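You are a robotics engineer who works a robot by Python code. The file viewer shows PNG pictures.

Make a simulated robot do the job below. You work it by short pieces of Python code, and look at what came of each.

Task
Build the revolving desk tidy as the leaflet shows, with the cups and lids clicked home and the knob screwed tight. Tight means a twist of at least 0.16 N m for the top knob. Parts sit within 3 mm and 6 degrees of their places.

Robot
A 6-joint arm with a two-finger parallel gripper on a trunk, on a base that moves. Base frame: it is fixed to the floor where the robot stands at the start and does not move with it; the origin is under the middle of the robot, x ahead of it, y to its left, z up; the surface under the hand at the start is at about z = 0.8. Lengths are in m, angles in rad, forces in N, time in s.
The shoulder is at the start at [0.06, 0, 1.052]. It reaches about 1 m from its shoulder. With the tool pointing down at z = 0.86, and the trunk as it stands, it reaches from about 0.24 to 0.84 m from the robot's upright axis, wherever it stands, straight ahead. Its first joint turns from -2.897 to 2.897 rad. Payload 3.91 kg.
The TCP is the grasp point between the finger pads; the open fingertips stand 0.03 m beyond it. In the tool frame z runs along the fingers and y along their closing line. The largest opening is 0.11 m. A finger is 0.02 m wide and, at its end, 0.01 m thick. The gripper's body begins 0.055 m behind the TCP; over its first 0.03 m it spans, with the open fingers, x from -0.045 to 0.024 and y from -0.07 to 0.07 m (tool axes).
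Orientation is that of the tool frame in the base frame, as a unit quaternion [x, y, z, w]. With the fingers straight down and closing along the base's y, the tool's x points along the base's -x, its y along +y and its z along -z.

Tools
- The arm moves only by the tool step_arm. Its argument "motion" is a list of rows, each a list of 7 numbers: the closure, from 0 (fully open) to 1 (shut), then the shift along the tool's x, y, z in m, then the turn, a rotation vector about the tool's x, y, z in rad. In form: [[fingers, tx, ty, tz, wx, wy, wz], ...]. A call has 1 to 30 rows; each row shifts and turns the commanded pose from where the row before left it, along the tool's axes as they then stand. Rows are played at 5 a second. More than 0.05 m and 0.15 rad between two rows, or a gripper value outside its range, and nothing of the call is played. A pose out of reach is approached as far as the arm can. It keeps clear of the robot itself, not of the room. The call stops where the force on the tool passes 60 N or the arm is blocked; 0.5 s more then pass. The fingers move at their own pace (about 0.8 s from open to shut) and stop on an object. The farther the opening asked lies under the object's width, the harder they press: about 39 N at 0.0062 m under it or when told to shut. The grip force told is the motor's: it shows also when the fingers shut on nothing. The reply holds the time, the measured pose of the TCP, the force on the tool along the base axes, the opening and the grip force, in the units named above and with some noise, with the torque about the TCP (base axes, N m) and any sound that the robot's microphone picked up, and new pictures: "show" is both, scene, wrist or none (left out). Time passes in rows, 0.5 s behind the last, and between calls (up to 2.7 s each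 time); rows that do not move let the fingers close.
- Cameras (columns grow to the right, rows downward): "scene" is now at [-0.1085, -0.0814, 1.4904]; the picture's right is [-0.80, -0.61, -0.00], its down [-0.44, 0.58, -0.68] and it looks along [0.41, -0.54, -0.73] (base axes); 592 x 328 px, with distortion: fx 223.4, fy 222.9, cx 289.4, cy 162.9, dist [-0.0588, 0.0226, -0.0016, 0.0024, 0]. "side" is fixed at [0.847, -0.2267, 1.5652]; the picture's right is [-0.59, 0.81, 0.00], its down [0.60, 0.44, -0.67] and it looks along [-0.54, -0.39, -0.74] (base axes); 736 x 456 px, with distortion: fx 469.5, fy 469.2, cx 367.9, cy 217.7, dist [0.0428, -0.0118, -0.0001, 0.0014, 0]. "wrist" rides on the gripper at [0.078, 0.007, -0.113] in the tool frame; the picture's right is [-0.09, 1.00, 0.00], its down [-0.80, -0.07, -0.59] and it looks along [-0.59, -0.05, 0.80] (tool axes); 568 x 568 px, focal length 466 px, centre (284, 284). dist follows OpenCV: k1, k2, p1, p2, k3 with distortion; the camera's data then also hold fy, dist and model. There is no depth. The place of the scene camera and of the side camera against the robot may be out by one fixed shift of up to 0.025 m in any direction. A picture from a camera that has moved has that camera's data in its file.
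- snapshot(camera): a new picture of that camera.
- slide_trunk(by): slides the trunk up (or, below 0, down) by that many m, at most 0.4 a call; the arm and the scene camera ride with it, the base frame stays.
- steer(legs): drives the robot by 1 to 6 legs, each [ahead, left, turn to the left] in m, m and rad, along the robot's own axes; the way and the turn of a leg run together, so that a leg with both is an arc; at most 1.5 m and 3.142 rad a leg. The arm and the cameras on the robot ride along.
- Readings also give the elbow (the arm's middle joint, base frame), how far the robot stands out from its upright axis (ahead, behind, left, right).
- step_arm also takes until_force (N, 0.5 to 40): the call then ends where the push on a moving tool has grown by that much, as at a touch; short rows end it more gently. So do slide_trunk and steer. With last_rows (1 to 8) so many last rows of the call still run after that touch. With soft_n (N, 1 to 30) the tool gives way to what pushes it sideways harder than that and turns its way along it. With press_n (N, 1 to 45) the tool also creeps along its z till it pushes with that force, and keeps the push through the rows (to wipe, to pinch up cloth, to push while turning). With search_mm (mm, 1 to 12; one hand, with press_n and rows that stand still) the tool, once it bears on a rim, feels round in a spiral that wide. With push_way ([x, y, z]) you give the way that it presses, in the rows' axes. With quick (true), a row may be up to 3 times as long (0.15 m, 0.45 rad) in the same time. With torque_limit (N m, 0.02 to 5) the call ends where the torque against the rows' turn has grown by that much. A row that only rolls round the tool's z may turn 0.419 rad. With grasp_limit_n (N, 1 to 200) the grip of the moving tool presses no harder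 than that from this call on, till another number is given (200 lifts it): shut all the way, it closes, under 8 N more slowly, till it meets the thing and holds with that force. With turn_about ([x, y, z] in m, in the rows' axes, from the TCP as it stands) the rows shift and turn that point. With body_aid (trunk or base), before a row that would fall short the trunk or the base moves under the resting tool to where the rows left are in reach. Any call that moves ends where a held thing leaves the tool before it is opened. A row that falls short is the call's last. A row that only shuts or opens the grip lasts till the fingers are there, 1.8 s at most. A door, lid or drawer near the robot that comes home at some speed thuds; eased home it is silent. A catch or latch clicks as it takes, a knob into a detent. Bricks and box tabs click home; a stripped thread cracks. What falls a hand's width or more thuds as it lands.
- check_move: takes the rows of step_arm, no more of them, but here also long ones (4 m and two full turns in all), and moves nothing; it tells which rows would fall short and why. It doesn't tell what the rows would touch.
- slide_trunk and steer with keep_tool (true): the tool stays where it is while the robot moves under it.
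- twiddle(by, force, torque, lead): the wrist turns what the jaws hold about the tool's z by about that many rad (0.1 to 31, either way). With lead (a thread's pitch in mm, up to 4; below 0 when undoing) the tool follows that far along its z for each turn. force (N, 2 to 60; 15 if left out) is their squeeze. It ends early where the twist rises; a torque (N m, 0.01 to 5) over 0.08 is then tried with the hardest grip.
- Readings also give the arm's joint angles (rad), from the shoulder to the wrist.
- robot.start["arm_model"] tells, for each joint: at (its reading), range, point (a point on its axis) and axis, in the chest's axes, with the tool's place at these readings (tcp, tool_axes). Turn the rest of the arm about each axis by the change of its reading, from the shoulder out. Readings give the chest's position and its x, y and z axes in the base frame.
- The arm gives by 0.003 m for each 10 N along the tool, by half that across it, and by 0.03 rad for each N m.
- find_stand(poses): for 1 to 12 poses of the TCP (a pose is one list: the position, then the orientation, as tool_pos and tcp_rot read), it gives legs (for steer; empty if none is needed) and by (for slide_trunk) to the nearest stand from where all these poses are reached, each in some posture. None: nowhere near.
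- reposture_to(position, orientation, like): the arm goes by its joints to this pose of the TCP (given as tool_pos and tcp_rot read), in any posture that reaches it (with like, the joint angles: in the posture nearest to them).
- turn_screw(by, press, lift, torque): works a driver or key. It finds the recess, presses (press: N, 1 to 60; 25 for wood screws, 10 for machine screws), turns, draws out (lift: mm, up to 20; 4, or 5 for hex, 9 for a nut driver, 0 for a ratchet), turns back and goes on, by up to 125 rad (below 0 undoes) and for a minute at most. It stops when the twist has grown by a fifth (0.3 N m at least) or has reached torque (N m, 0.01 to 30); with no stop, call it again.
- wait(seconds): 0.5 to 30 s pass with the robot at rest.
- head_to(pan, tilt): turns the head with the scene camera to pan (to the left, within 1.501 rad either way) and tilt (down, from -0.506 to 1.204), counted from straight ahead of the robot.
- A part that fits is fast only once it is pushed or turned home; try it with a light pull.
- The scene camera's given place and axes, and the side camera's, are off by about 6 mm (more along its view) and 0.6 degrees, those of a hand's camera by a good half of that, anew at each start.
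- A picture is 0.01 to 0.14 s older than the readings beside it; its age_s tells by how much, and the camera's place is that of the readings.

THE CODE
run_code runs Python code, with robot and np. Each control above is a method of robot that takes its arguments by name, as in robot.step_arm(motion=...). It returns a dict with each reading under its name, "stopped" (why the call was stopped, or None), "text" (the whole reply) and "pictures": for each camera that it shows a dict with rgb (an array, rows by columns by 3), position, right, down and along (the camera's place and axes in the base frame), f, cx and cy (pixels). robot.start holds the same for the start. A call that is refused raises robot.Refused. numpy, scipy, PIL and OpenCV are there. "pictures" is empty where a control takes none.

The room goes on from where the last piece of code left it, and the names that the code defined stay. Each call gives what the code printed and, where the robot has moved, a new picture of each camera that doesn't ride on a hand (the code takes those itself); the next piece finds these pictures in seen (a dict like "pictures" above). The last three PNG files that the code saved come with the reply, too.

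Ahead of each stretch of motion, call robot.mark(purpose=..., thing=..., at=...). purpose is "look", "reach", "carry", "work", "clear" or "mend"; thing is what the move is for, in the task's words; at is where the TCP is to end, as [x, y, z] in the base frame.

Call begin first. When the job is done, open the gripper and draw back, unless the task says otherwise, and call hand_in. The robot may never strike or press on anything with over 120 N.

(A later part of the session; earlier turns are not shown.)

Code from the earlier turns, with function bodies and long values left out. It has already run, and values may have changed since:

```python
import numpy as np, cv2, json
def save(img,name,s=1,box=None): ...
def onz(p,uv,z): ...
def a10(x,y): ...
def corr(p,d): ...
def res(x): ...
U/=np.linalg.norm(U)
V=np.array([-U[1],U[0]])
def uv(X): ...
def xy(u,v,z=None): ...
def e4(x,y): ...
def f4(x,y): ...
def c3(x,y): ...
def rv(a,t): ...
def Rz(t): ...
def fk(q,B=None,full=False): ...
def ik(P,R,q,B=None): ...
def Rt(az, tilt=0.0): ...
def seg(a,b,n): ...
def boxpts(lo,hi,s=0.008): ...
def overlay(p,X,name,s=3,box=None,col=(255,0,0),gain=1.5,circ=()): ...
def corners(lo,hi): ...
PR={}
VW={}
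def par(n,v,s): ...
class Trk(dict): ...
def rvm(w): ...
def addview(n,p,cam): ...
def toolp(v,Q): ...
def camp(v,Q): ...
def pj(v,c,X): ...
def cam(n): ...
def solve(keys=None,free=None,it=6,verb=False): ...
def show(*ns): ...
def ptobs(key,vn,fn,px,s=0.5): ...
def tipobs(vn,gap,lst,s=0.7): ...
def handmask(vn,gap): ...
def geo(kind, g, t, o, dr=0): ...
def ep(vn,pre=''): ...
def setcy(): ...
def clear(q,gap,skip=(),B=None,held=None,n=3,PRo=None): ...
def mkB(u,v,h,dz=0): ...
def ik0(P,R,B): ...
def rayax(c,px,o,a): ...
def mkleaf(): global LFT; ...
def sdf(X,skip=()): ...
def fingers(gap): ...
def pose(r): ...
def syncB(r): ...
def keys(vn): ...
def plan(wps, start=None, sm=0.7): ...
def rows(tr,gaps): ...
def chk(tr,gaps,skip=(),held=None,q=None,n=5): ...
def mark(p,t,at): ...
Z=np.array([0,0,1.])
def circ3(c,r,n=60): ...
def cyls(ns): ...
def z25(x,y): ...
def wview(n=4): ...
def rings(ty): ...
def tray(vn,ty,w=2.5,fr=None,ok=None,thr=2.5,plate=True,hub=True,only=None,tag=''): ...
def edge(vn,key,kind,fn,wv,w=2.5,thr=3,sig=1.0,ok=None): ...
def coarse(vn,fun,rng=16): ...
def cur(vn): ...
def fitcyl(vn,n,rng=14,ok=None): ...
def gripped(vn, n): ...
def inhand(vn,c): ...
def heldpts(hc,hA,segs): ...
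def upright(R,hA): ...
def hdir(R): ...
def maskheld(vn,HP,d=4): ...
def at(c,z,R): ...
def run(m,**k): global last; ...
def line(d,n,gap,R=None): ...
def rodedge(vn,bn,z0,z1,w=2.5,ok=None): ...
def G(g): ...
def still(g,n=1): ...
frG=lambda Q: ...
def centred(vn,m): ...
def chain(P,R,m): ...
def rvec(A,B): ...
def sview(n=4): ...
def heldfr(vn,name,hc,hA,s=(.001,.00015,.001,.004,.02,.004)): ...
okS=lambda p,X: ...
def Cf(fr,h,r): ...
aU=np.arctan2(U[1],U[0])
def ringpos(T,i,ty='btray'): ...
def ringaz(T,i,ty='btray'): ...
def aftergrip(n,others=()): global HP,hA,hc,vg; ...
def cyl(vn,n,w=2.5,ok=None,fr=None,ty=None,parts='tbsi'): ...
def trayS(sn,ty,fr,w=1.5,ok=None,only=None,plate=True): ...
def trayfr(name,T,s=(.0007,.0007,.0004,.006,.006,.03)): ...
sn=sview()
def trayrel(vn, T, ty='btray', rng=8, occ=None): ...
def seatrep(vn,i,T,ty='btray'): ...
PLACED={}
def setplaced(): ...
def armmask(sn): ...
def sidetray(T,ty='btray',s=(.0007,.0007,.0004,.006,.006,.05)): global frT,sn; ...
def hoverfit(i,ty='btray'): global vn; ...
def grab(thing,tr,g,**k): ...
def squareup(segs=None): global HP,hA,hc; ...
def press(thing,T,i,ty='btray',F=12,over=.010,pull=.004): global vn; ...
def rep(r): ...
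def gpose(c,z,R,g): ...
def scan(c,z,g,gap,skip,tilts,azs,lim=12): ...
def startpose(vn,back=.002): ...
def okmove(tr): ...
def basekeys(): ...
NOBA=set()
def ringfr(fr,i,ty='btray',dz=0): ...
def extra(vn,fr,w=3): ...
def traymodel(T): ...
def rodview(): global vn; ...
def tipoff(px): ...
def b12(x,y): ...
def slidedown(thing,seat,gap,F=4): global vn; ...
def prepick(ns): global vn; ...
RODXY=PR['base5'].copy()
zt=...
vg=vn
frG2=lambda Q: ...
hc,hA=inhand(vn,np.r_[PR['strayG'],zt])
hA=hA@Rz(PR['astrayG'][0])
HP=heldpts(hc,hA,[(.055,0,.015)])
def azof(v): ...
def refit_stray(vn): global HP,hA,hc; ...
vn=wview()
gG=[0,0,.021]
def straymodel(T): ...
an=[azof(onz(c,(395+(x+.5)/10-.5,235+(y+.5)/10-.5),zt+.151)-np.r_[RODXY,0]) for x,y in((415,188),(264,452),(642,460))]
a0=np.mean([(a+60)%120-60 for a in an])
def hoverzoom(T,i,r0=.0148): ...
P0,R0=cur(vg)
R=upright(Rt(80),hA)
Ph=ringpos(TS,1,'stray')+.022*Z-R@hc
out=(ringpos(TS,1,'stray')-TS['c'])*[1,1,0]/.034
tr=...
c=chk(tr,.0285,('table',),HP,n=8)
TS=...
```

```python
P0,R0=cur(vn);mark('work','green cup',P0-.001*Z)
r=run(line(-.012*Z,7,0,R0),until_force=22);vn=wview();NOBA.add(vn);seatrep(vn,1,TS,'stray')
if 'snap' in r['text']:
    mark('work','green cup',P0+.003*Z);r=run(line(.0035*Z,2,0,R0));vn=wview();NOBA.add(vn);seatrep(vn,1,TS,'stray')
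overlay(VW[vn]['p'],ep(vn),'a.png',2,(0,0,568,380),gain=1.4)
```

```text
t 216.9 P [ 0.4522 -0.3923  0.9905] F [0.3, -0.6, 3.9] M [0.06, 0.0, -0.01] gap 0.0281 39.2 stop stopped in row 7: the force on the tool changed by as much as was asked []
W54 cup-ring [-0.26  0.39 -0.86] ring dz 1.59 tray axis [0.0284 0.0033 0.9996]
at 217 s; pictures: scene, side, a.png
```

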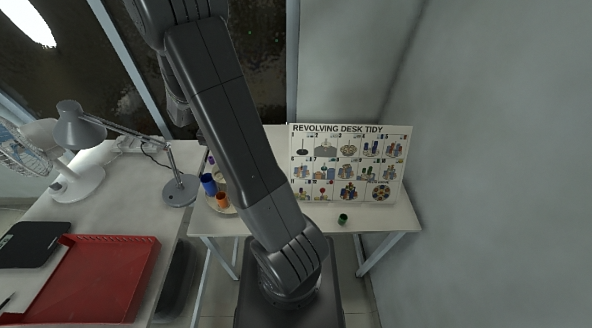

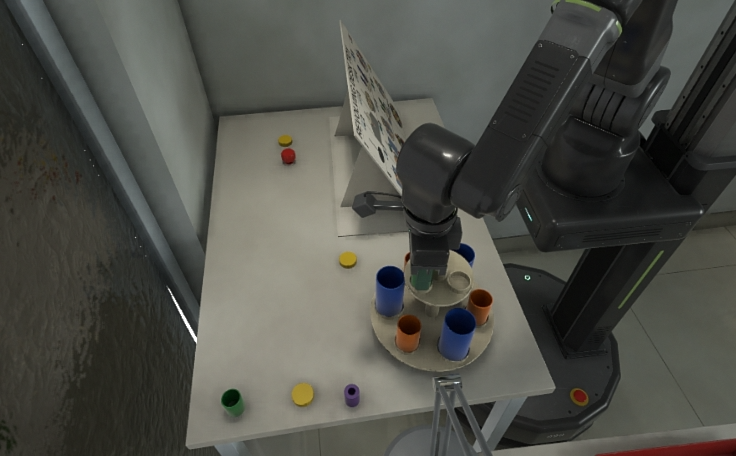

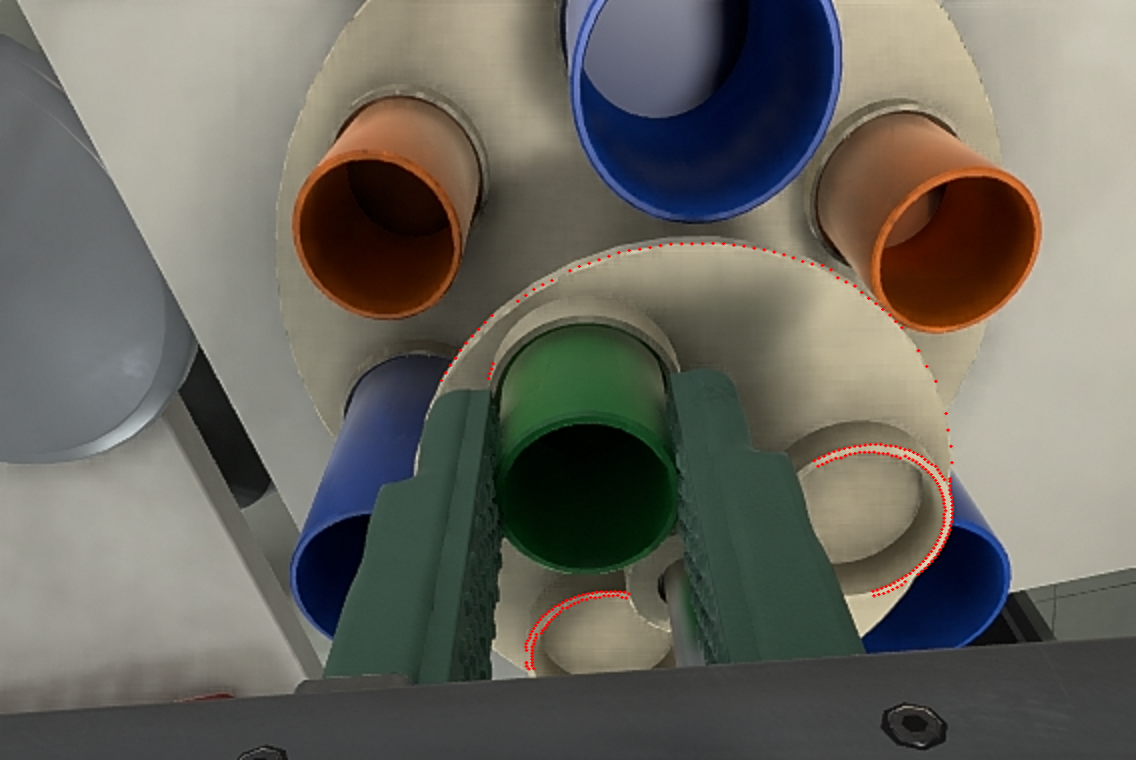

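```python
P0,R0=cur(vn);vb=vn;mark('work','green cup',P0+.005*Z)
r=run(line(.005*Z,2,0,R0)+still(0,2));vn=wview();NOBA.add(vn);seatrep(vn,1,TS,'stray');print(cur(vn)[0]-P0)
def pair(a,b,box=(200,105,490,345),s=2.5):
    save(np.clip(np.concatenate([VW[v]['p']['rgb'][box[1]:box[3],box[0]:box[2]] for v in(a,b)],1)*1.5,0,255),'a.png',s)
pair(vb,vn)
```

```text
t 217.8 P [ 0.4515 -0.3934  0.9962] F [0.1, 0.1, 0.4] M [-0.02, 0.01, -0.02] gap 0.0281 39.4 stop  ['mean force: [0.21, -0.08, 0.0]']
W55 cup-ring [-0.62  0.49  2.94] ring dz 1.11 tray axis [-0.0002  0.0116  0.9999]
[ 0.0006 -0.0013  0.0033]
at 218 s; pictures: scene, side, a.png
```

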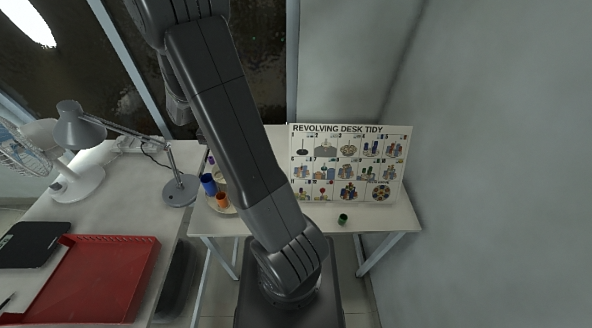

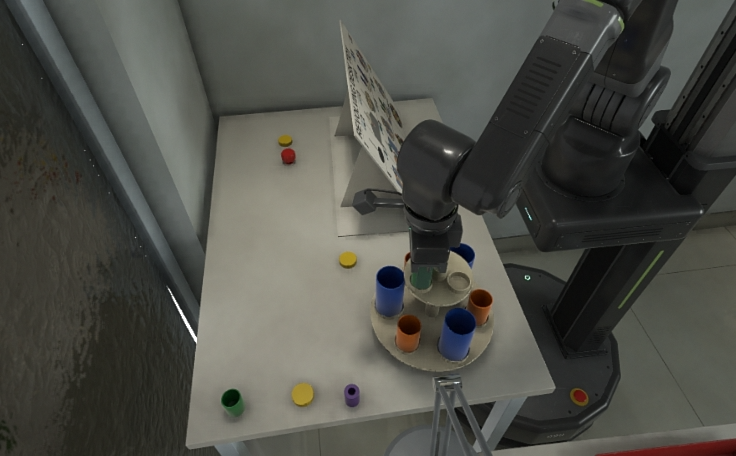

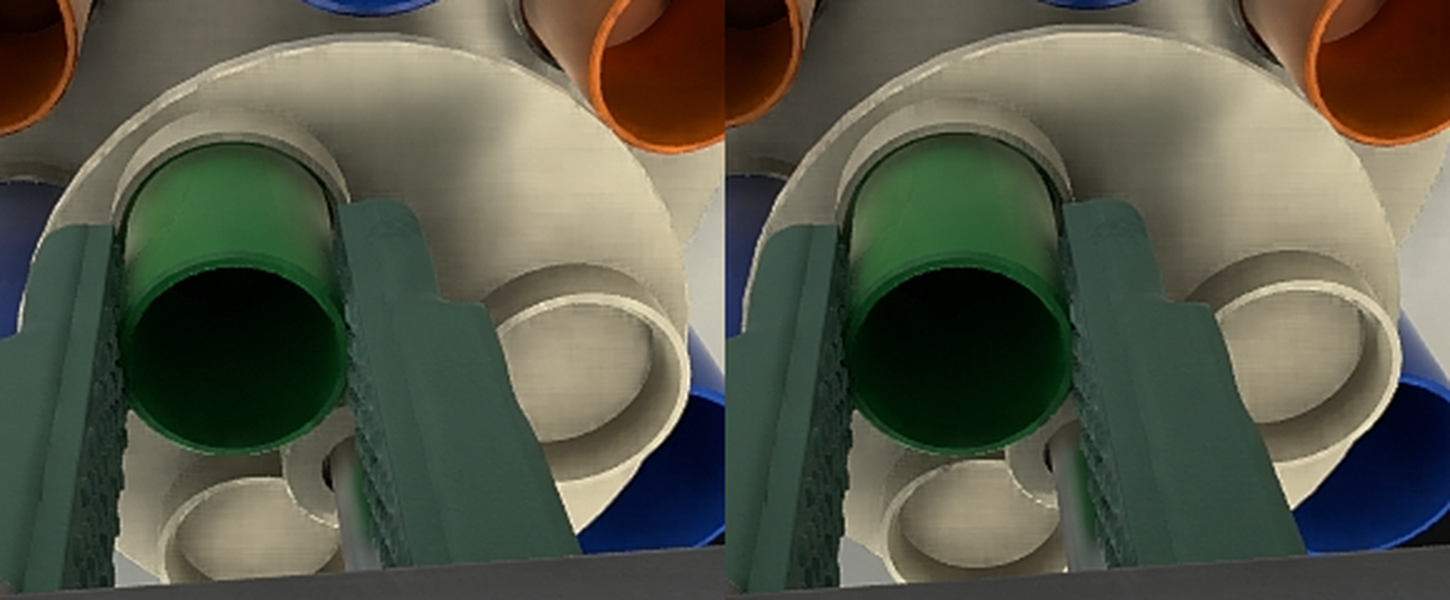

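```python
P0,R0=cur(vn);TS=trayrel(vn,TS,'stray');mark('work','green cup',P0+.014*Z)
r=run(line([.0005,-.0004,.014],3,0,R0));vn=wview();NOBA.add(vn);d_,TS=seatrep(vn,1,TS,'stray');hoverzoom(TS,1);print(cur(vn)[1]@hA[:,2])
vb=vn;press('green cup',TS,1,'stray',F=18,over=.013,pull=.005)
```

```text
t 218.7 P [ 0.4515 -0.3939  1.0112] F [0.7, -1.1, -0.8] M [-0.03, -0.02, 0.0] gap 0.0281 39.0 stop  []
W56 cup-ring [-0.67  1.47 16.61] ring dz 0.98 tray axis [-0.0131  0.0133  0.9998]
[0.0048 0.001  1.    ]
t 221.5 P [ 0.4522 -0.3948  0.991 ] F [-2.1, 0.3, 3.5] M [0.03, 0.11, -0.02] gap 0.0281 38.4 stop stopped in row 11: the force on the tool changed by as much as was asked []
W57 cup-ring [-0.23  0.43 -0.94] ring dz -1.12 tray axis [0.0103 0.0133 0.9999]
at 221 s; pictures: scene, side, c.png, a.png
```

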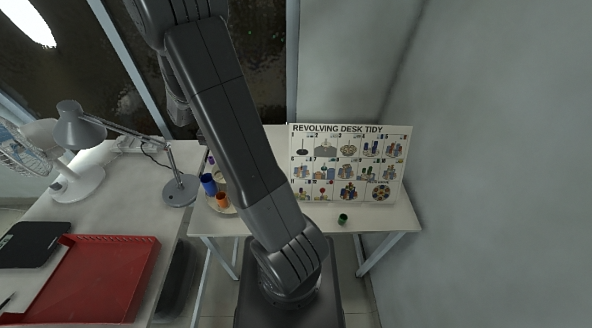

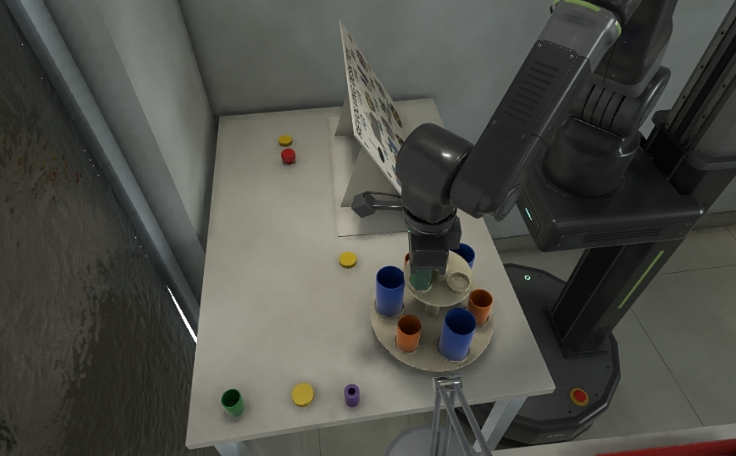

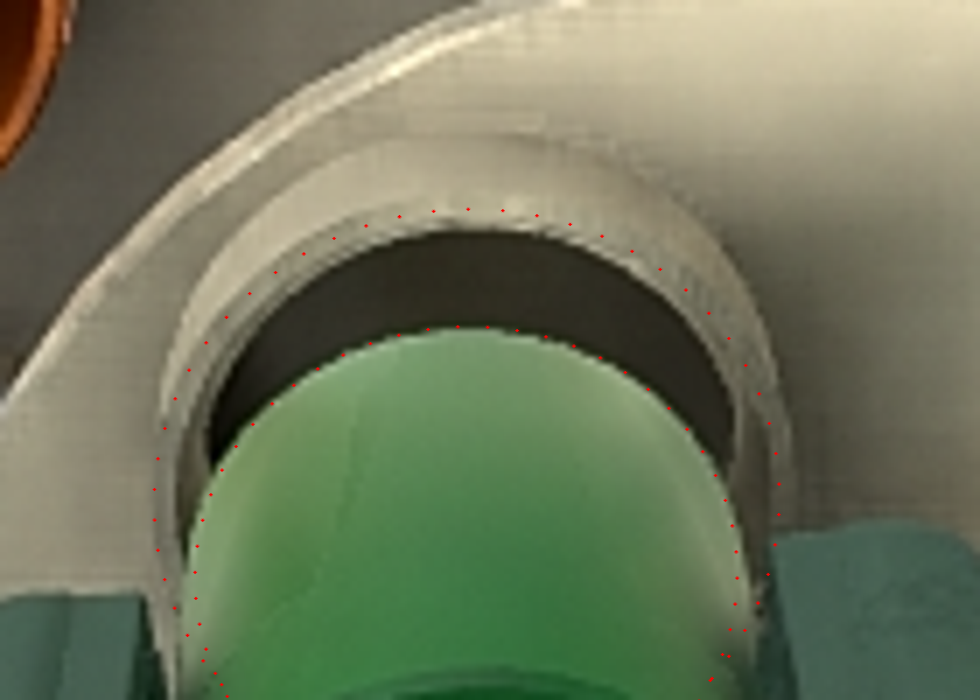

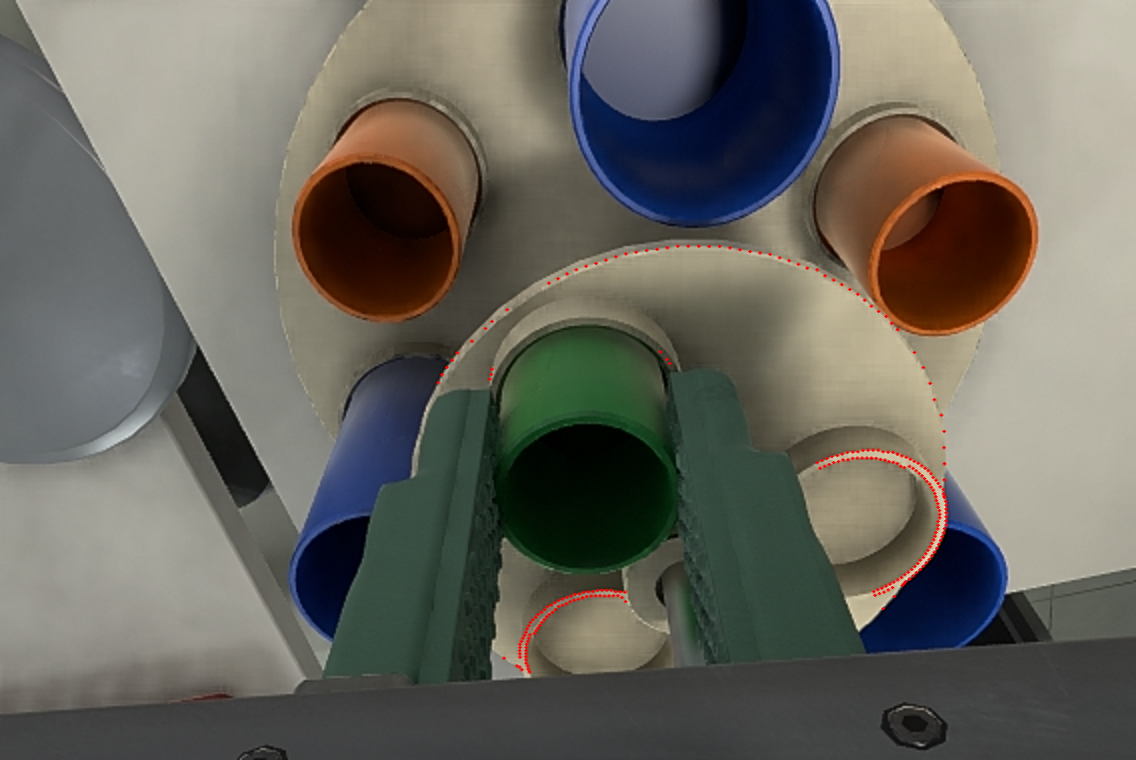

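```python
NOBA.add(vn);vb=vn;P0,R0=cur(vn);mark('work','green cup',P0-.001*Z)
r=run(still(0,8),press_n=35);vn=wview();NOBA.add(vn);seatrep(vn,1,TS,'stray');print(cur(vn)[0]-P0,cur(vn)[1]@hA[:,2]);pair(vb,vn)
```

```text
t 223.2 P [ 0.4527 -0.3954  0.9898] F [-0.9, 0.3, 32.8] M [0.21, 0.47, 0.05] gap 0.0281 38.9 stop  ['mean force: [-1.92, 1.84, 28.37]']
W58 cup-ring [ 0.16  0.03 -2.04] ring dz -2.54 tray axis [0.0355 0.005  0.9994]
[-0.0001  0.0006 -0.0025] [ 0.0114 -0.0023  0.9999]
at 223 s; pictures: scene, side, a.png
```

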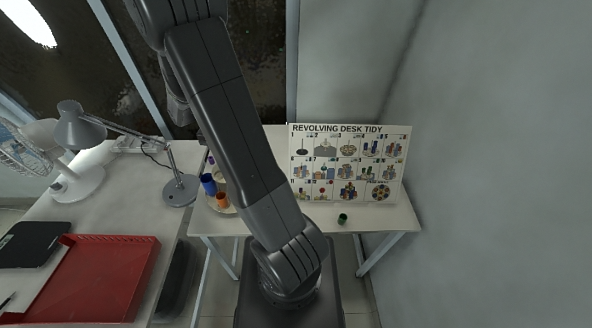

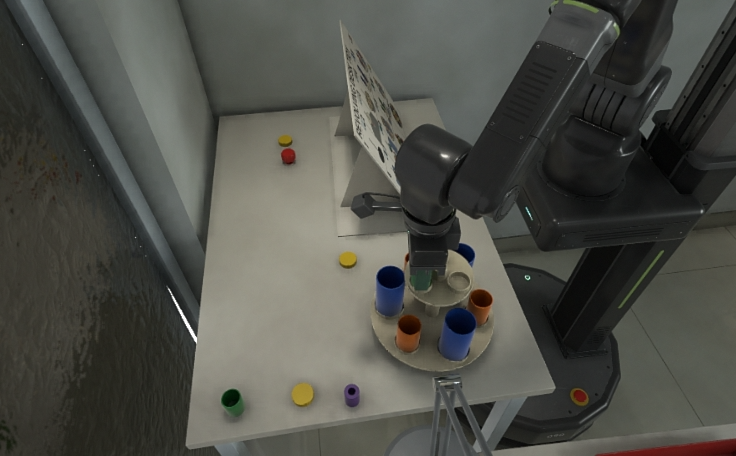

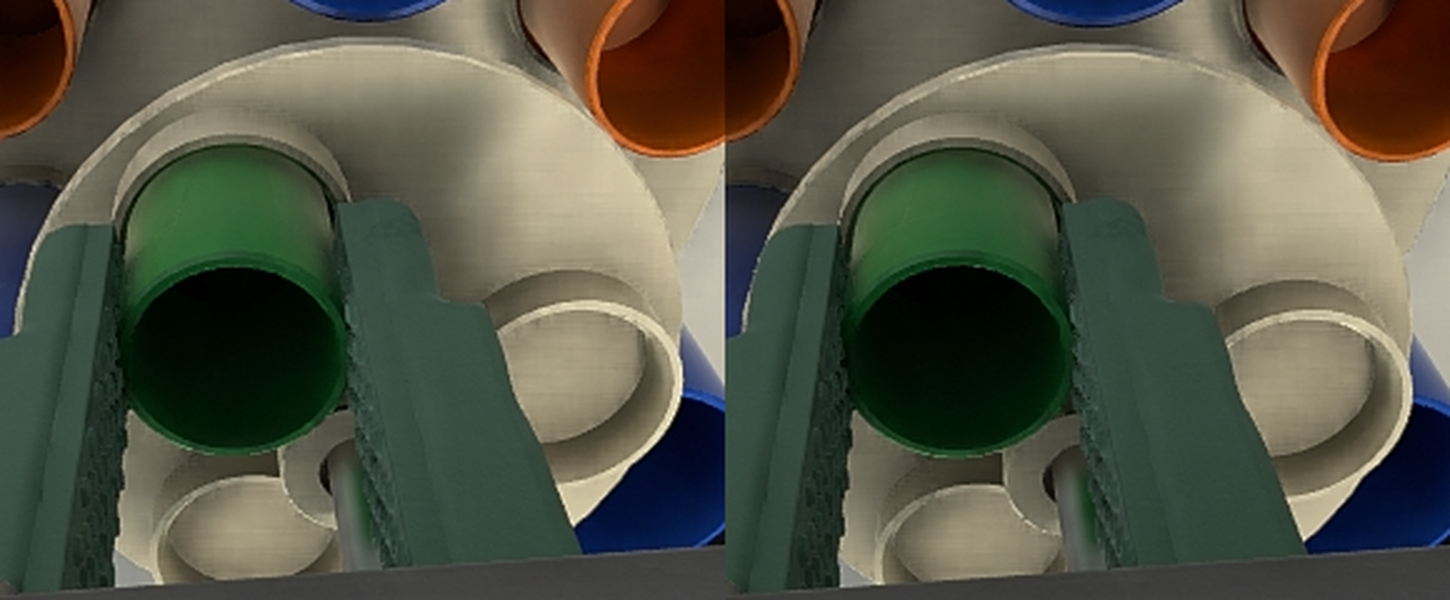

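```python
vb=vn;P0,R0=cur(vn);mark('work','green cup',P0+.006*Z)
r=run(line(.016*Z,4,0,R0)+still(0,2));vn=wview();NOBA.add(vn);seatrep(vn,1,TS,'stray');print(cur(vn)[0]-P0);pair('W57',vn)
save(np.clip(VW['W48']['p']['rgb']*1.4,0,255),'b.png',8,(262,90,385,205))
save(np.clip(VW['W9']['p']['rgb']*1.4,0,255),'c.png',8,(275,0,405,125))
```

```text
t 224.5 P [ 0.4526 -0.3946  0.9931] F [0.4, 0.7, 0.2] M [0.03, 0.02, -0.01] gap 0.0281 39.0 stop  ['mean force: [-0.54, 0.59, -0.18]']
W59 cup-ring [ 0.17 -0.15  0.51] ring dz -0.72 tray axis [-0.0007  0.0123  0.9999]
[ 0.0006 -0.0003  0.0044]
at 225 s; pictures: scene, side, a.png, b.png, c.png
```

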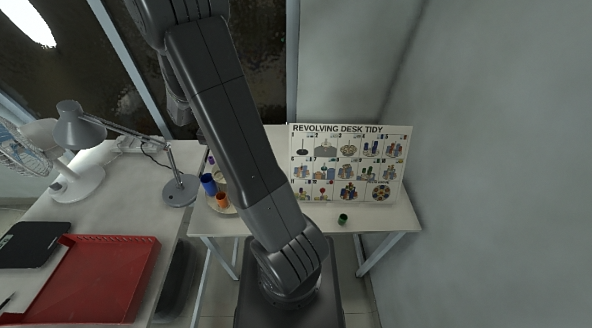

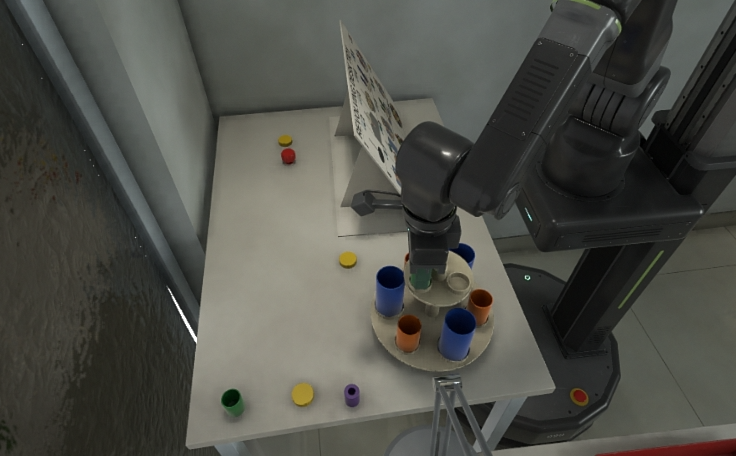

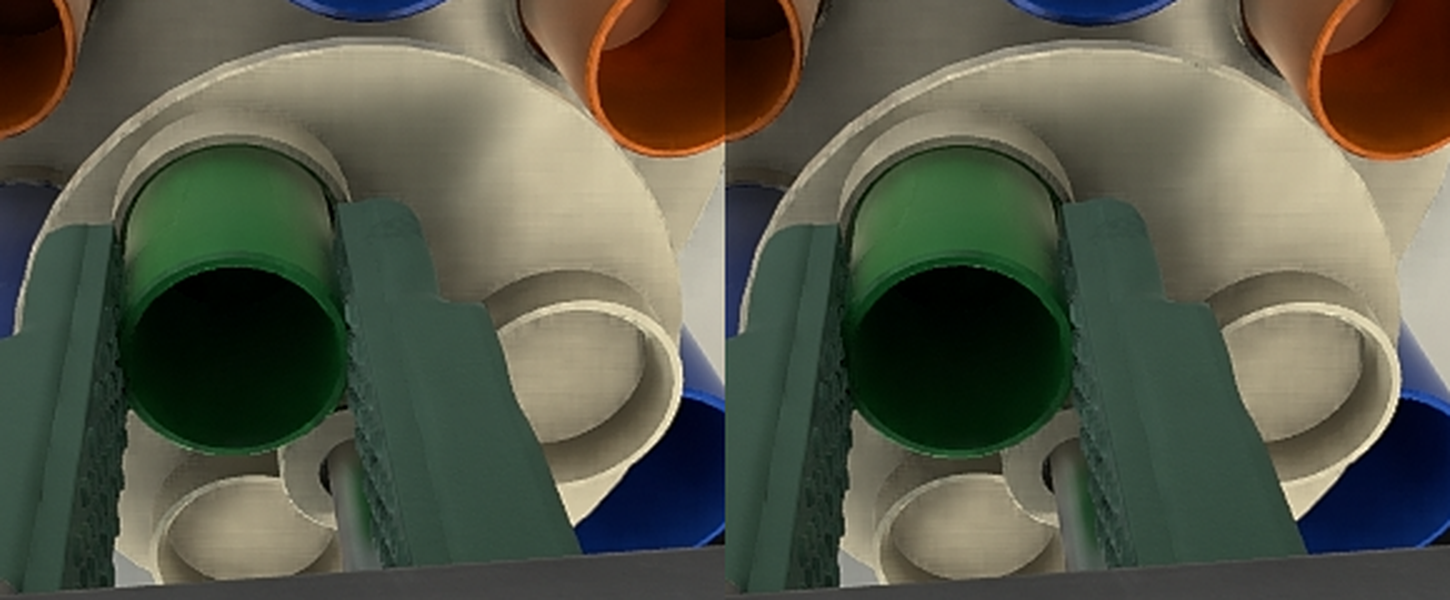

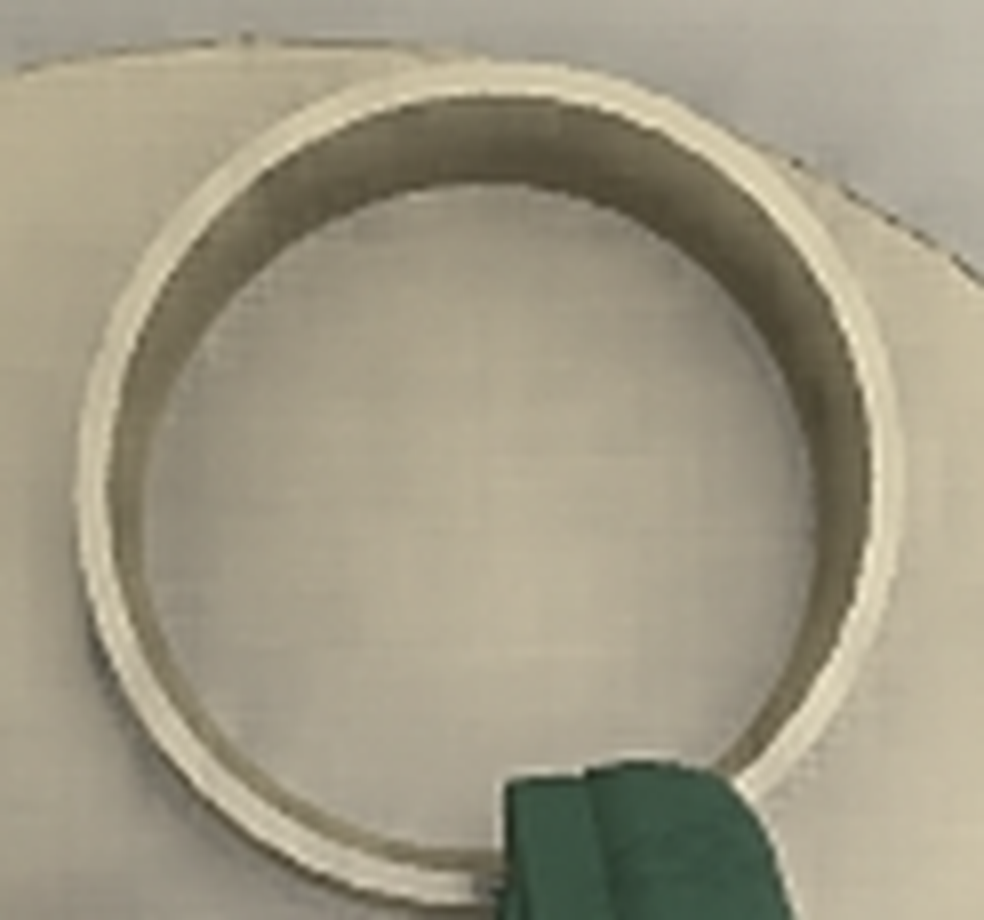

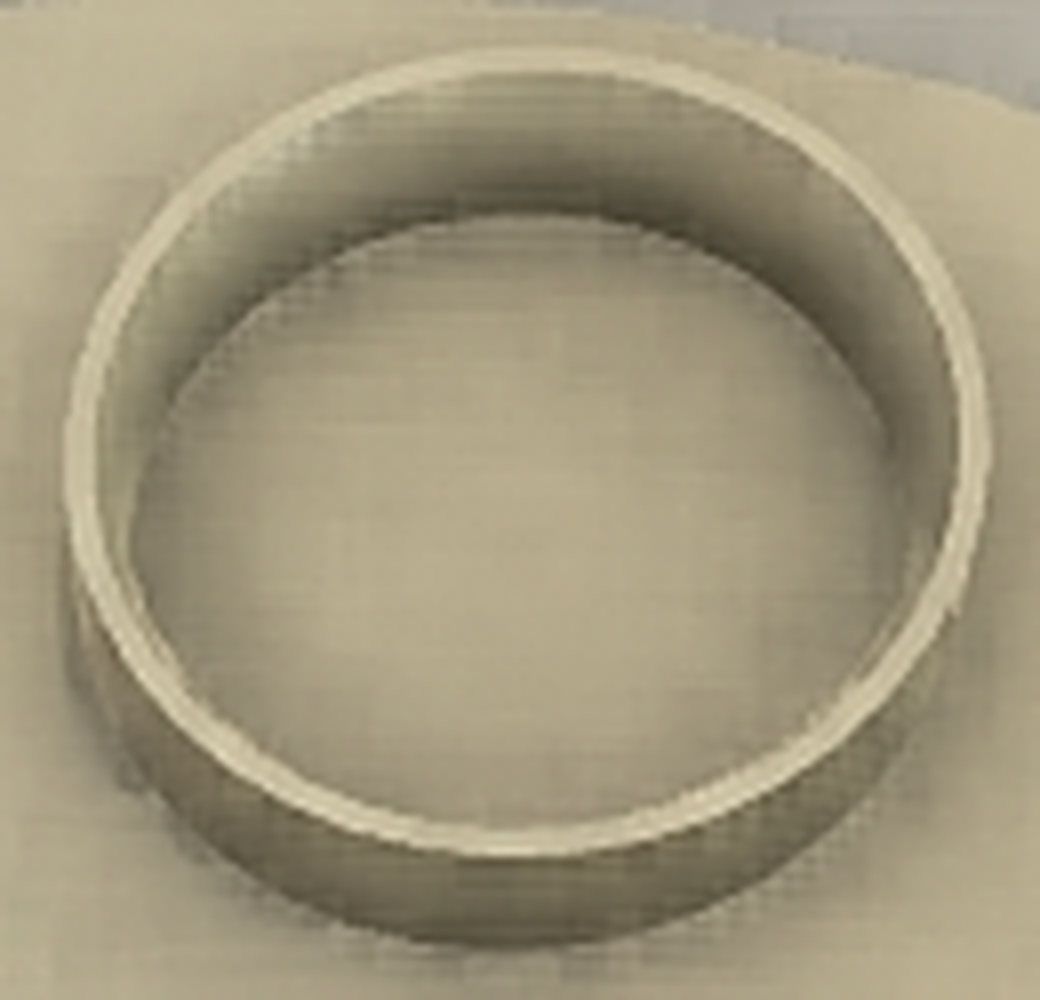

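```python
TS=trayrel(vn,TS,'stray');TS=dict(c=np.r_[RODXY,zt+.1365],A=Rz(np.arctan2(TS['A'][1,0],TS['A'][0,0])))
PLACED['gr3']=('stray',1);setplaced();vlast=vn
P0,R0=startpose(vlast,.0015);R=Rt(-112,7);Pg=gpose(PR['gr2'],zt+.031,R,gG)
tr=plan([(P0+.03*Z,R0,.1),(P0+.10*Z,R0,.2),(xy(.40,.06,1.08),Rt(-35,3)),(Pg+.12*Z,R),(Pg+.04*Z,R,.18),(Pg,R,.08)],(P0,R0),sm=.6);n=len(tr)-1
g=np.interp(np.arange(n),[0,3,n-6],[.042,.042,.05]);c=chk(tr,g,n=8)
for az,t in((-60,0),(-30,0),(50,-8),(40,-10)):
    R=Rt(az,t);Pg=gpose(PR['gr2'],zt+.031,R,gG)
    tr=plan([(P0+.03*Z,R0,.1),(P0+.10*Z,R0,.2),(xy(.40,.05,1.08),Rt((80+2*az)/3,t)),(Pg+.12*Z,R),(Pg+.04*Z,R,.18),(Pg,R,.08)],(P0,R0),sm=.6);n=len(tr)-1
    g=np.interp(np.arange(n),[0,3,n-6],[.042,.042,.05]);c=chk(tr,g,n=6)
for az in(20,0,-20):
    R=Rt(az);Pg=gpose(PR['gr1'],zt+.031,R,gG)
    tr=plan([(P0+.03*Z,R0,.1),(P0+.07*Z,R0,.2),(Pg+.14*Z-np.r_[.02*V,0],R),(Pg+.04*Z,R,.18),(Pg,R,.08)],(P0,R0),sm=.6);n=len(tr)-1
    g=np.interp(np.arange(n),[0,3,n-6],[.042,.042,.05]);c=chk(tr,g,n=8)
```

```text
rows 36 ikerr 0.0000 maxdq 0.12 minq6 0.24 q [ 0.5   0.89  2.13 -0.07  0.24 -0.07] [(3, 'fing-gr3', 0), (9, 'fing-gr2', 33), (10, 'fing-stray.h', 0), (13, 'fing-stray', 0), (16, 'fing-rod', 0), (21, 'fing-table', 35), (29, 'fing-teal', 0), (38, 'fing-dark', 0)]
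rows 29 ikerr 0.0000 maxdq 0.12 minq6 0.06 q [ 0.51  0.89  2.19 -0.    0.06 -1.05] [(3, 'fing-gr3', 0), (10, 'fing-gr2', 26), (10, 'fing-stray.h', 0), (13, 'fing-stray', 0), (16, 'fing-rod', 0), (22, 'fing-table', 28)]
rows 26 ikerr 0.0000 maxdq 0.14 minq6 0.06 q [ 0.51  0.89  2.19 -0.    0.06 -1.58] [(3, 'fing-gr3', 0), (9, 'fing-gr2', 23), (10, 'fing-stray.h', 0), (13, 'fing-stray', 0), (16, 'fing-rod', 0), (22, 'fing-table', 25)]
rows 23 ikerr 0.0180 maxdq 0.15 minq6 0.30 q [ 0.53  0.89  2.09  0.07  0.3  -3.  ] [(3, 'fing-gr3', 0), (9, 'fing-gr2', 20), (10, 'fing-stray.h', 0), (13, 'fing-stray', 0), (16, 'fing-rod', 0), (20, 'fing-table', 22)]
rows 23 ikerr 0.0000 maxdq 0.15 minq6 0.36 q [ 0.55  0.89  2.06  0.14  0.36 -2.98] [(3, 'fing-gr3', 0), (9, 'fing-gr2', 20), (10, 'fing-stray.h', 0), (13, 'fing-stray', 0), (16, 'fing-rod', 0), (20, 'fing-table', 22)]
rows 19 ikerr 0.0000 maxdq 0.17 minq6 0.81 q [-0.54  1.44  0.44 -0.    1.26 -1.4 ] [(3, 'fing-gr3', 0), (10, 'fing-gr1', 16), (10, 'fing-stray.h', 0), (13, 'fing-stray', 0), (16, 'fing-rod', 0), (22, 'fing-table', 18), (29, 'fing-teal', 0), (38, 'fing-dark', 0)]
rows 22 ikerr 0.0000 maxdq 0.13 minq6 0.81 q [-0.54  1.44  0.44 -0.    1.26 -1.05] [(3, 'fing-gr3', 0), (10, 'fing-gr1', 18), (10, 'fing-stray.h', 0), (13, 'fing-stray', 0), (16, 'fing-rod', 0), (22, 'fing-table', 21), (29, 'fing-teal', 0), (38, 'fing-dark', 0)]
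rows 24 ikerr 0.0000 maxdq 0.13 minq6 0.81 q [-0.54  1.44  0.44 -0.    1.26 -0.7 ] [(3, 'fing-gr3', 0), (10, 'fing-gr1', 21), (10, 'fing-stray.h', 0), (13, 'fing-stray', 0), (16, 'fing-rod', 0), (22, 'fing-table', 23), (29, 'fing-teal', 0), (38, 'fing-dark', 0)]
at 225 s; pictures: none, as the robot has not moved
```

```python
R=Rt(15);Pg=gpose(PR['gr1'],zt+.031,R,gG)
tr=plan([(P0+.03*Z,R0,.1),(P0+.07*Z,R0,.2),(Pg+.14*Z-np.r_[.02*V,0],R),(Pg+.04*Z,R,.18),(Pg,R,.08)],(P0,R0),sm=.6);n=len(tr)-1
g=np.interp(np.arange(n),[0,3,n-6],[.044,.044,.05]);c=chk(tr,g,n=10)
if okmove(tr):
    mark('clear','green cup',P0);run(line(-.0015*Z,1,0,R0)+still(.044))
    grab('green cup',tr,g);aftergrip('gr1');squareup()
    TS=sidetray(TS,'stray',(.0006,.0006,.001,.006,.006,.08));NOBA.add(sn);print(TS['c']-np.r_[RODXY,zt],[ringaz(TS,i,'stray') for i in range(3)])
    overlay(cam(sn),straymodel(TS),'b.png',8,(395,235,480,315),gain=1.3)
```

```text
rows 20 ikerr 0.0000 maxdq 0.15 minq6 0.81 q [-0.54  1.44  0.44 -0.    1.26 -1.31] [(4, 'fing-gr3', 0), (10, 'fing-gr1', 16), (10, 'fing-stray.h', 0), (13, 'fing-stray', 0), (16, 'fing-rod', 0), (22, 'fing-table', 19), (29, 'fing-teal', 0), (38, 'fing-dark', 0), (40, 'body-rod', 0), (43, 'body-window', 17)]
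every row is in reach
t 225.4 P [ 0.4529 -0.3938  0.9906] F [0.1, 0.4, -0.2] M [0.02, 0.01, 0.01] gap 0.0439 0.0 stop  []
t 230.8 P [ 0.7332 -0.5525  0.8522] F [-0.9, 0.6, -0.2] M [0.01, -0.02, -0.03] gap 0.0287 39.0 stop  ['mean force: [-0.01, -0.09, -0.15]']
W60 shift [-1.  6.]
rms 0.25335221158713345 101
moved [2.8803 2.244 ]
hc [-5.1866  0.0621 54.1293] [-0.001  -0.0038 -1.    ]
TS13 [ 0.68  0.18 -0.7  -2.37  5.32 21.17] +- [0.45 0.27 0.68 5.64 5.53 8.73]
[0.0007 0.0002 0.1358] [np.float64(-9.812404001478146), np.float64(110.20816797466671), np.float64(-129.85259664289157)]
at 231 s; pictures: scene, side, a.png, b.png
```

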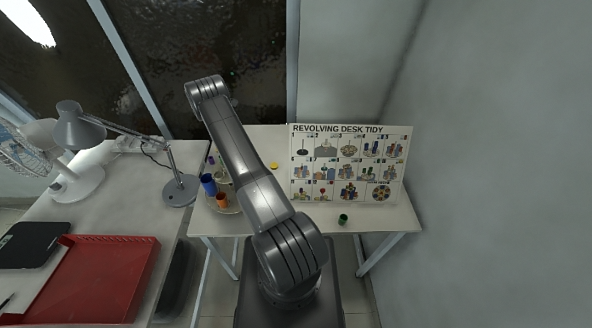

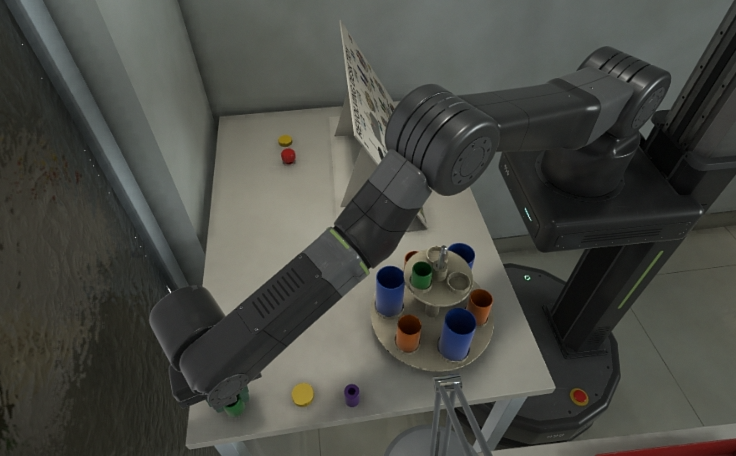

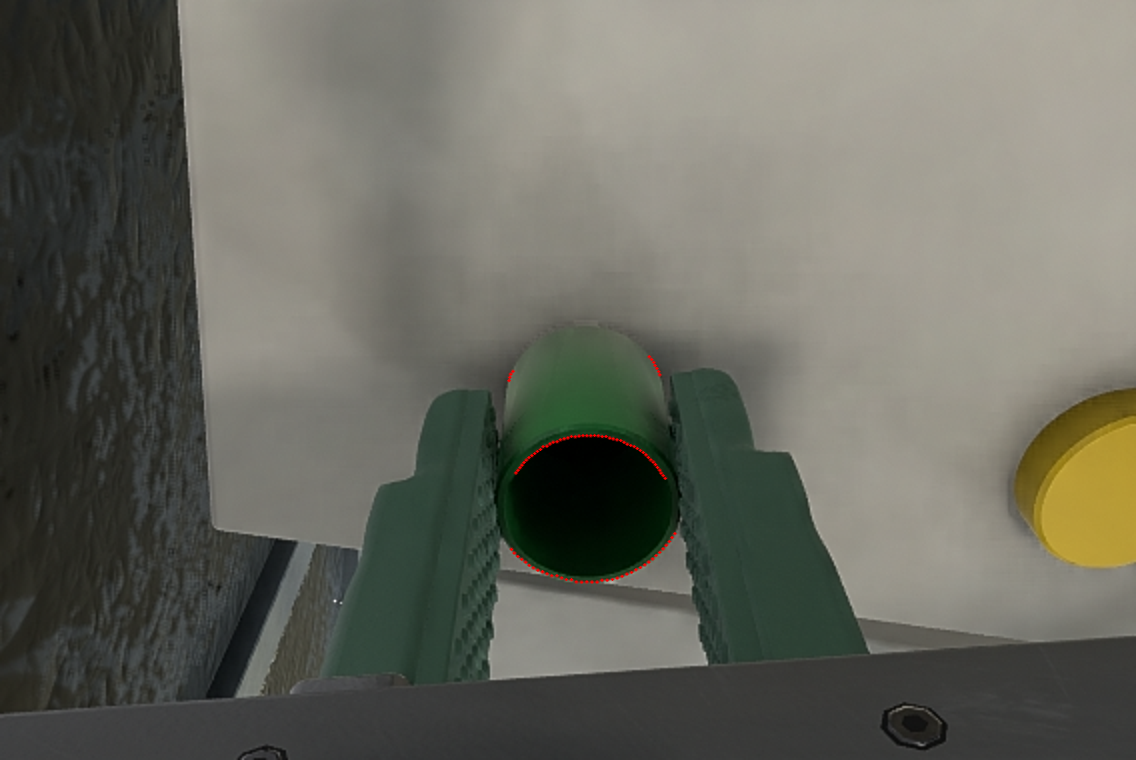

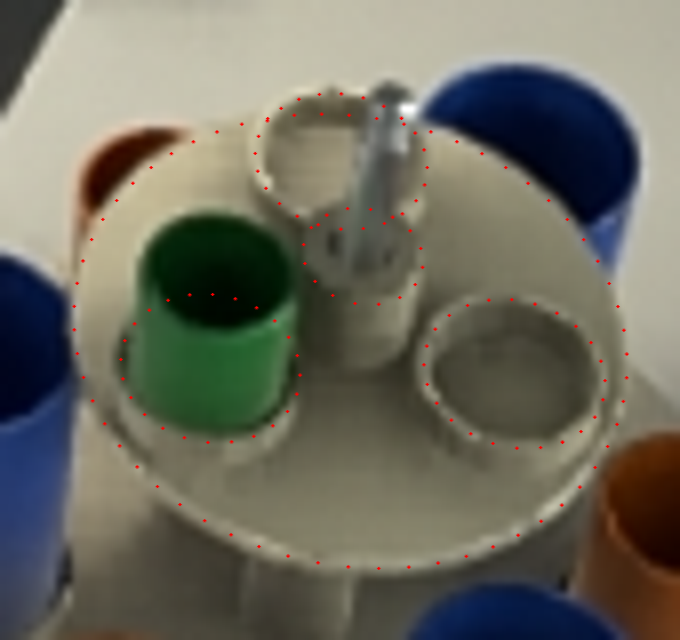

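```python
fitcyl(vg,'lid2',10);setplaced()
P0,R0=cur(vg);R=upright(Rt(-25),hA);Ph=ringpos(TS,0,'stray')+.023*Z-R@hc;out=(ringpos(TS,0,'stray')-TS['c'])*[1,1,0]/.034
tr=plan([(P0+.06*Z,R0,.15),(xy(.09,.43,1.02),Rt(5)),(Ph+.065*Z+.02*out+np.r_[.06*V,0],R),(Ph+.03*Z+.004*out,R,.15),(Ph,R,.06)],(P0,R0),sm=.6);c=chk(tr,.0285,('table',),HP,n=8)
if c>6 and okmove(tr):
    mark('carry','green cup',Ph);r=run(rows(tr,0));TS=hoverfit(0,'stray');NOBA.add(vn);hoverzoom(TS,0)
```

```text
rows 19 ikerr 0.0000 maxdq 0.15 minq6 0.77 q [-0.68  0.47  1.9   0.    0.77 -0.48] [(7, 'held-stray.h', 17), (11, 'held-stray', 18), (14, 'held-rod', 17), (22, 'fing-rod', 18), (26, 'fing-stray.h', 18), (26, 'held-teal', 18), (29, 'held-gr3', 17), (34, 'held-dark', 18)]
every row is in reach
t 235.1 P [ 0.3859 -0.3984  1.0117] F [-0.6, 0.2, -0.1] M [0.03, 0.03, 0.04] gap 0.0287 39.1 stop  []
W61 [0.5 0. ]
rms 0.3653397491056025 329
off [-0.621   1.2949 20.6161] [0.0043 0.0009 1.    ] [ 0.0018 -0.0018  1.    ]
vW61 [-0.12 -0.01  0.05 -0.09  0.15  0.12] +- [0.33 0.24 0.44 0.99 0.99 0.99]
at 235 s; pictures: scene, side, a.png, c.png
```

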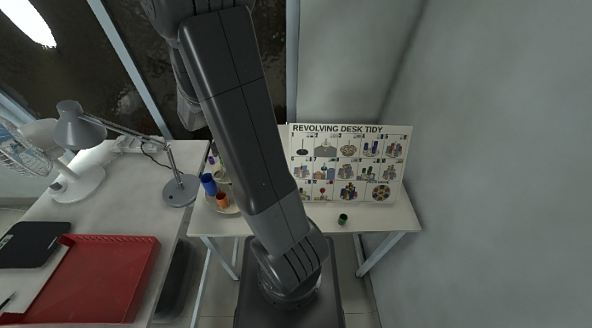

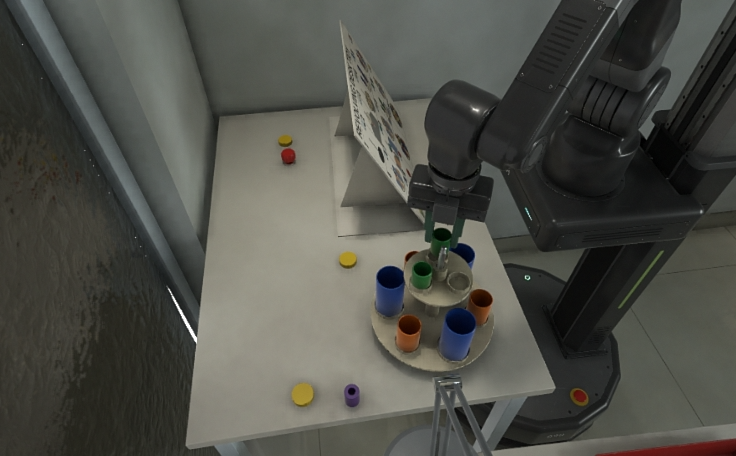

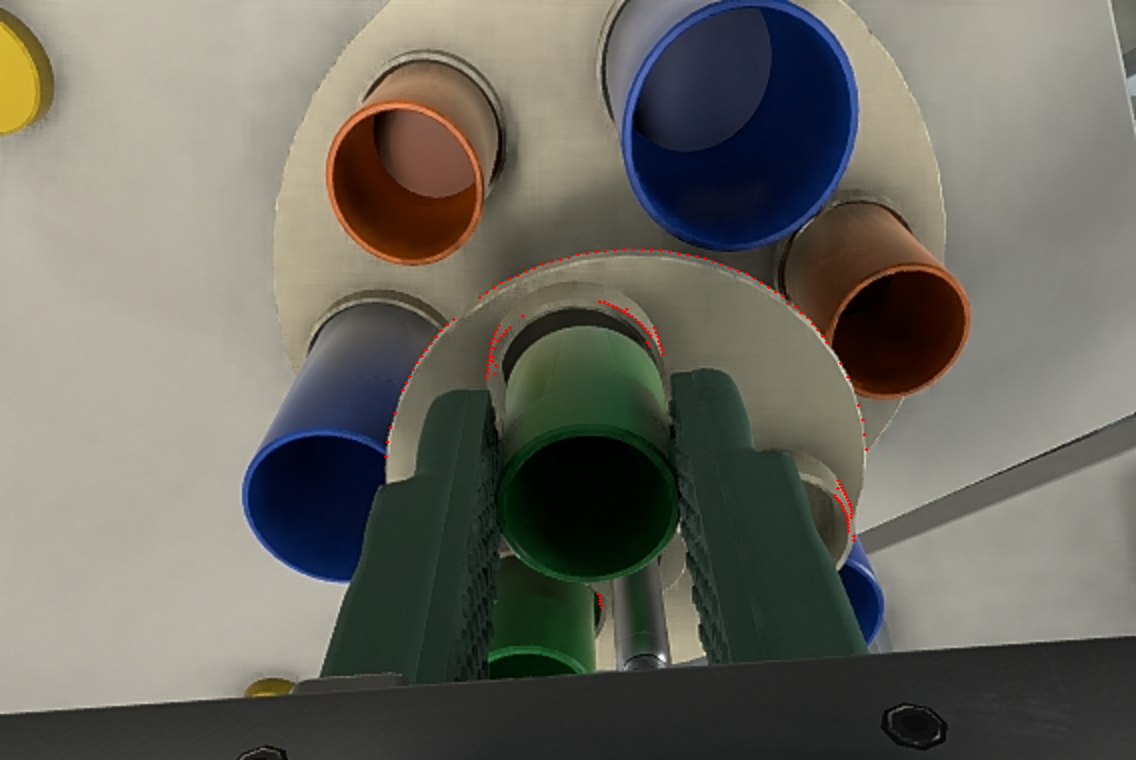

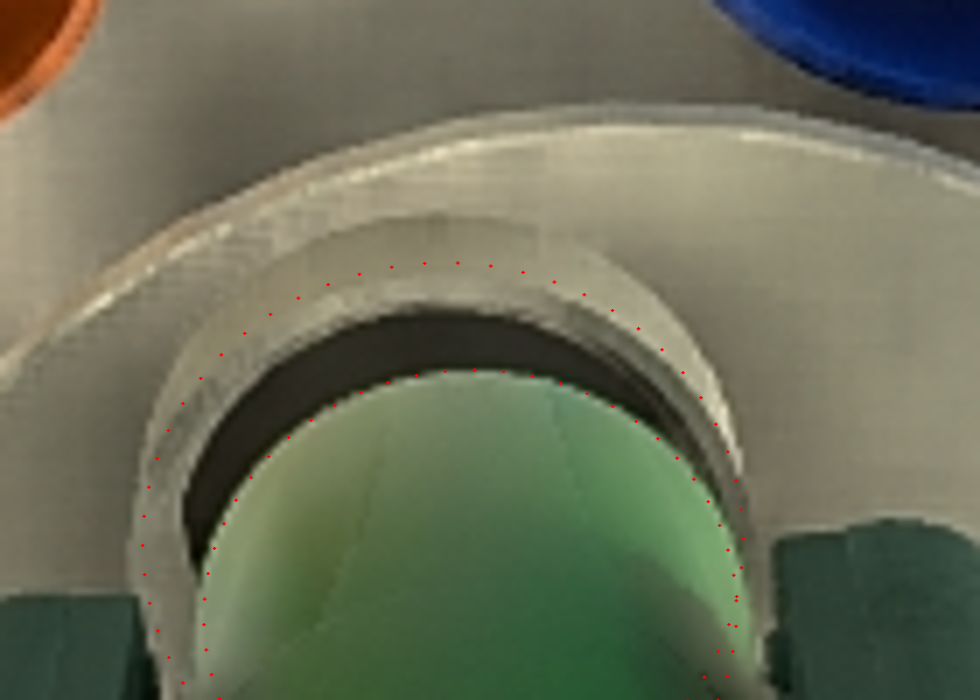

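```python
P,R=cur(vn);Tb=dict(c=TS['c']-.0013*hdir(R)-.0003*R[:,1],A=TS['A'])
press('green cup',Tb,0,'stray',F=15,over=.012,pull=.005);NOBA.add(vn)
```

```text
t 237.7 P [ 0.3875 -0.3989  0.9925] F [-0.6, 0.1, 2.9] M [0.0, 0.01, 0.01] gap 0.0287 39.4 stop stopped in row 11: the force on the tool changed by as much as was asked []
W62 cup-ring [ 1.61 -0.12  2.97] ring dz -0.98 tray axis [-0.0127  0.0058  0.9999]
at 238 s; pictures: scene, side, a.png
```

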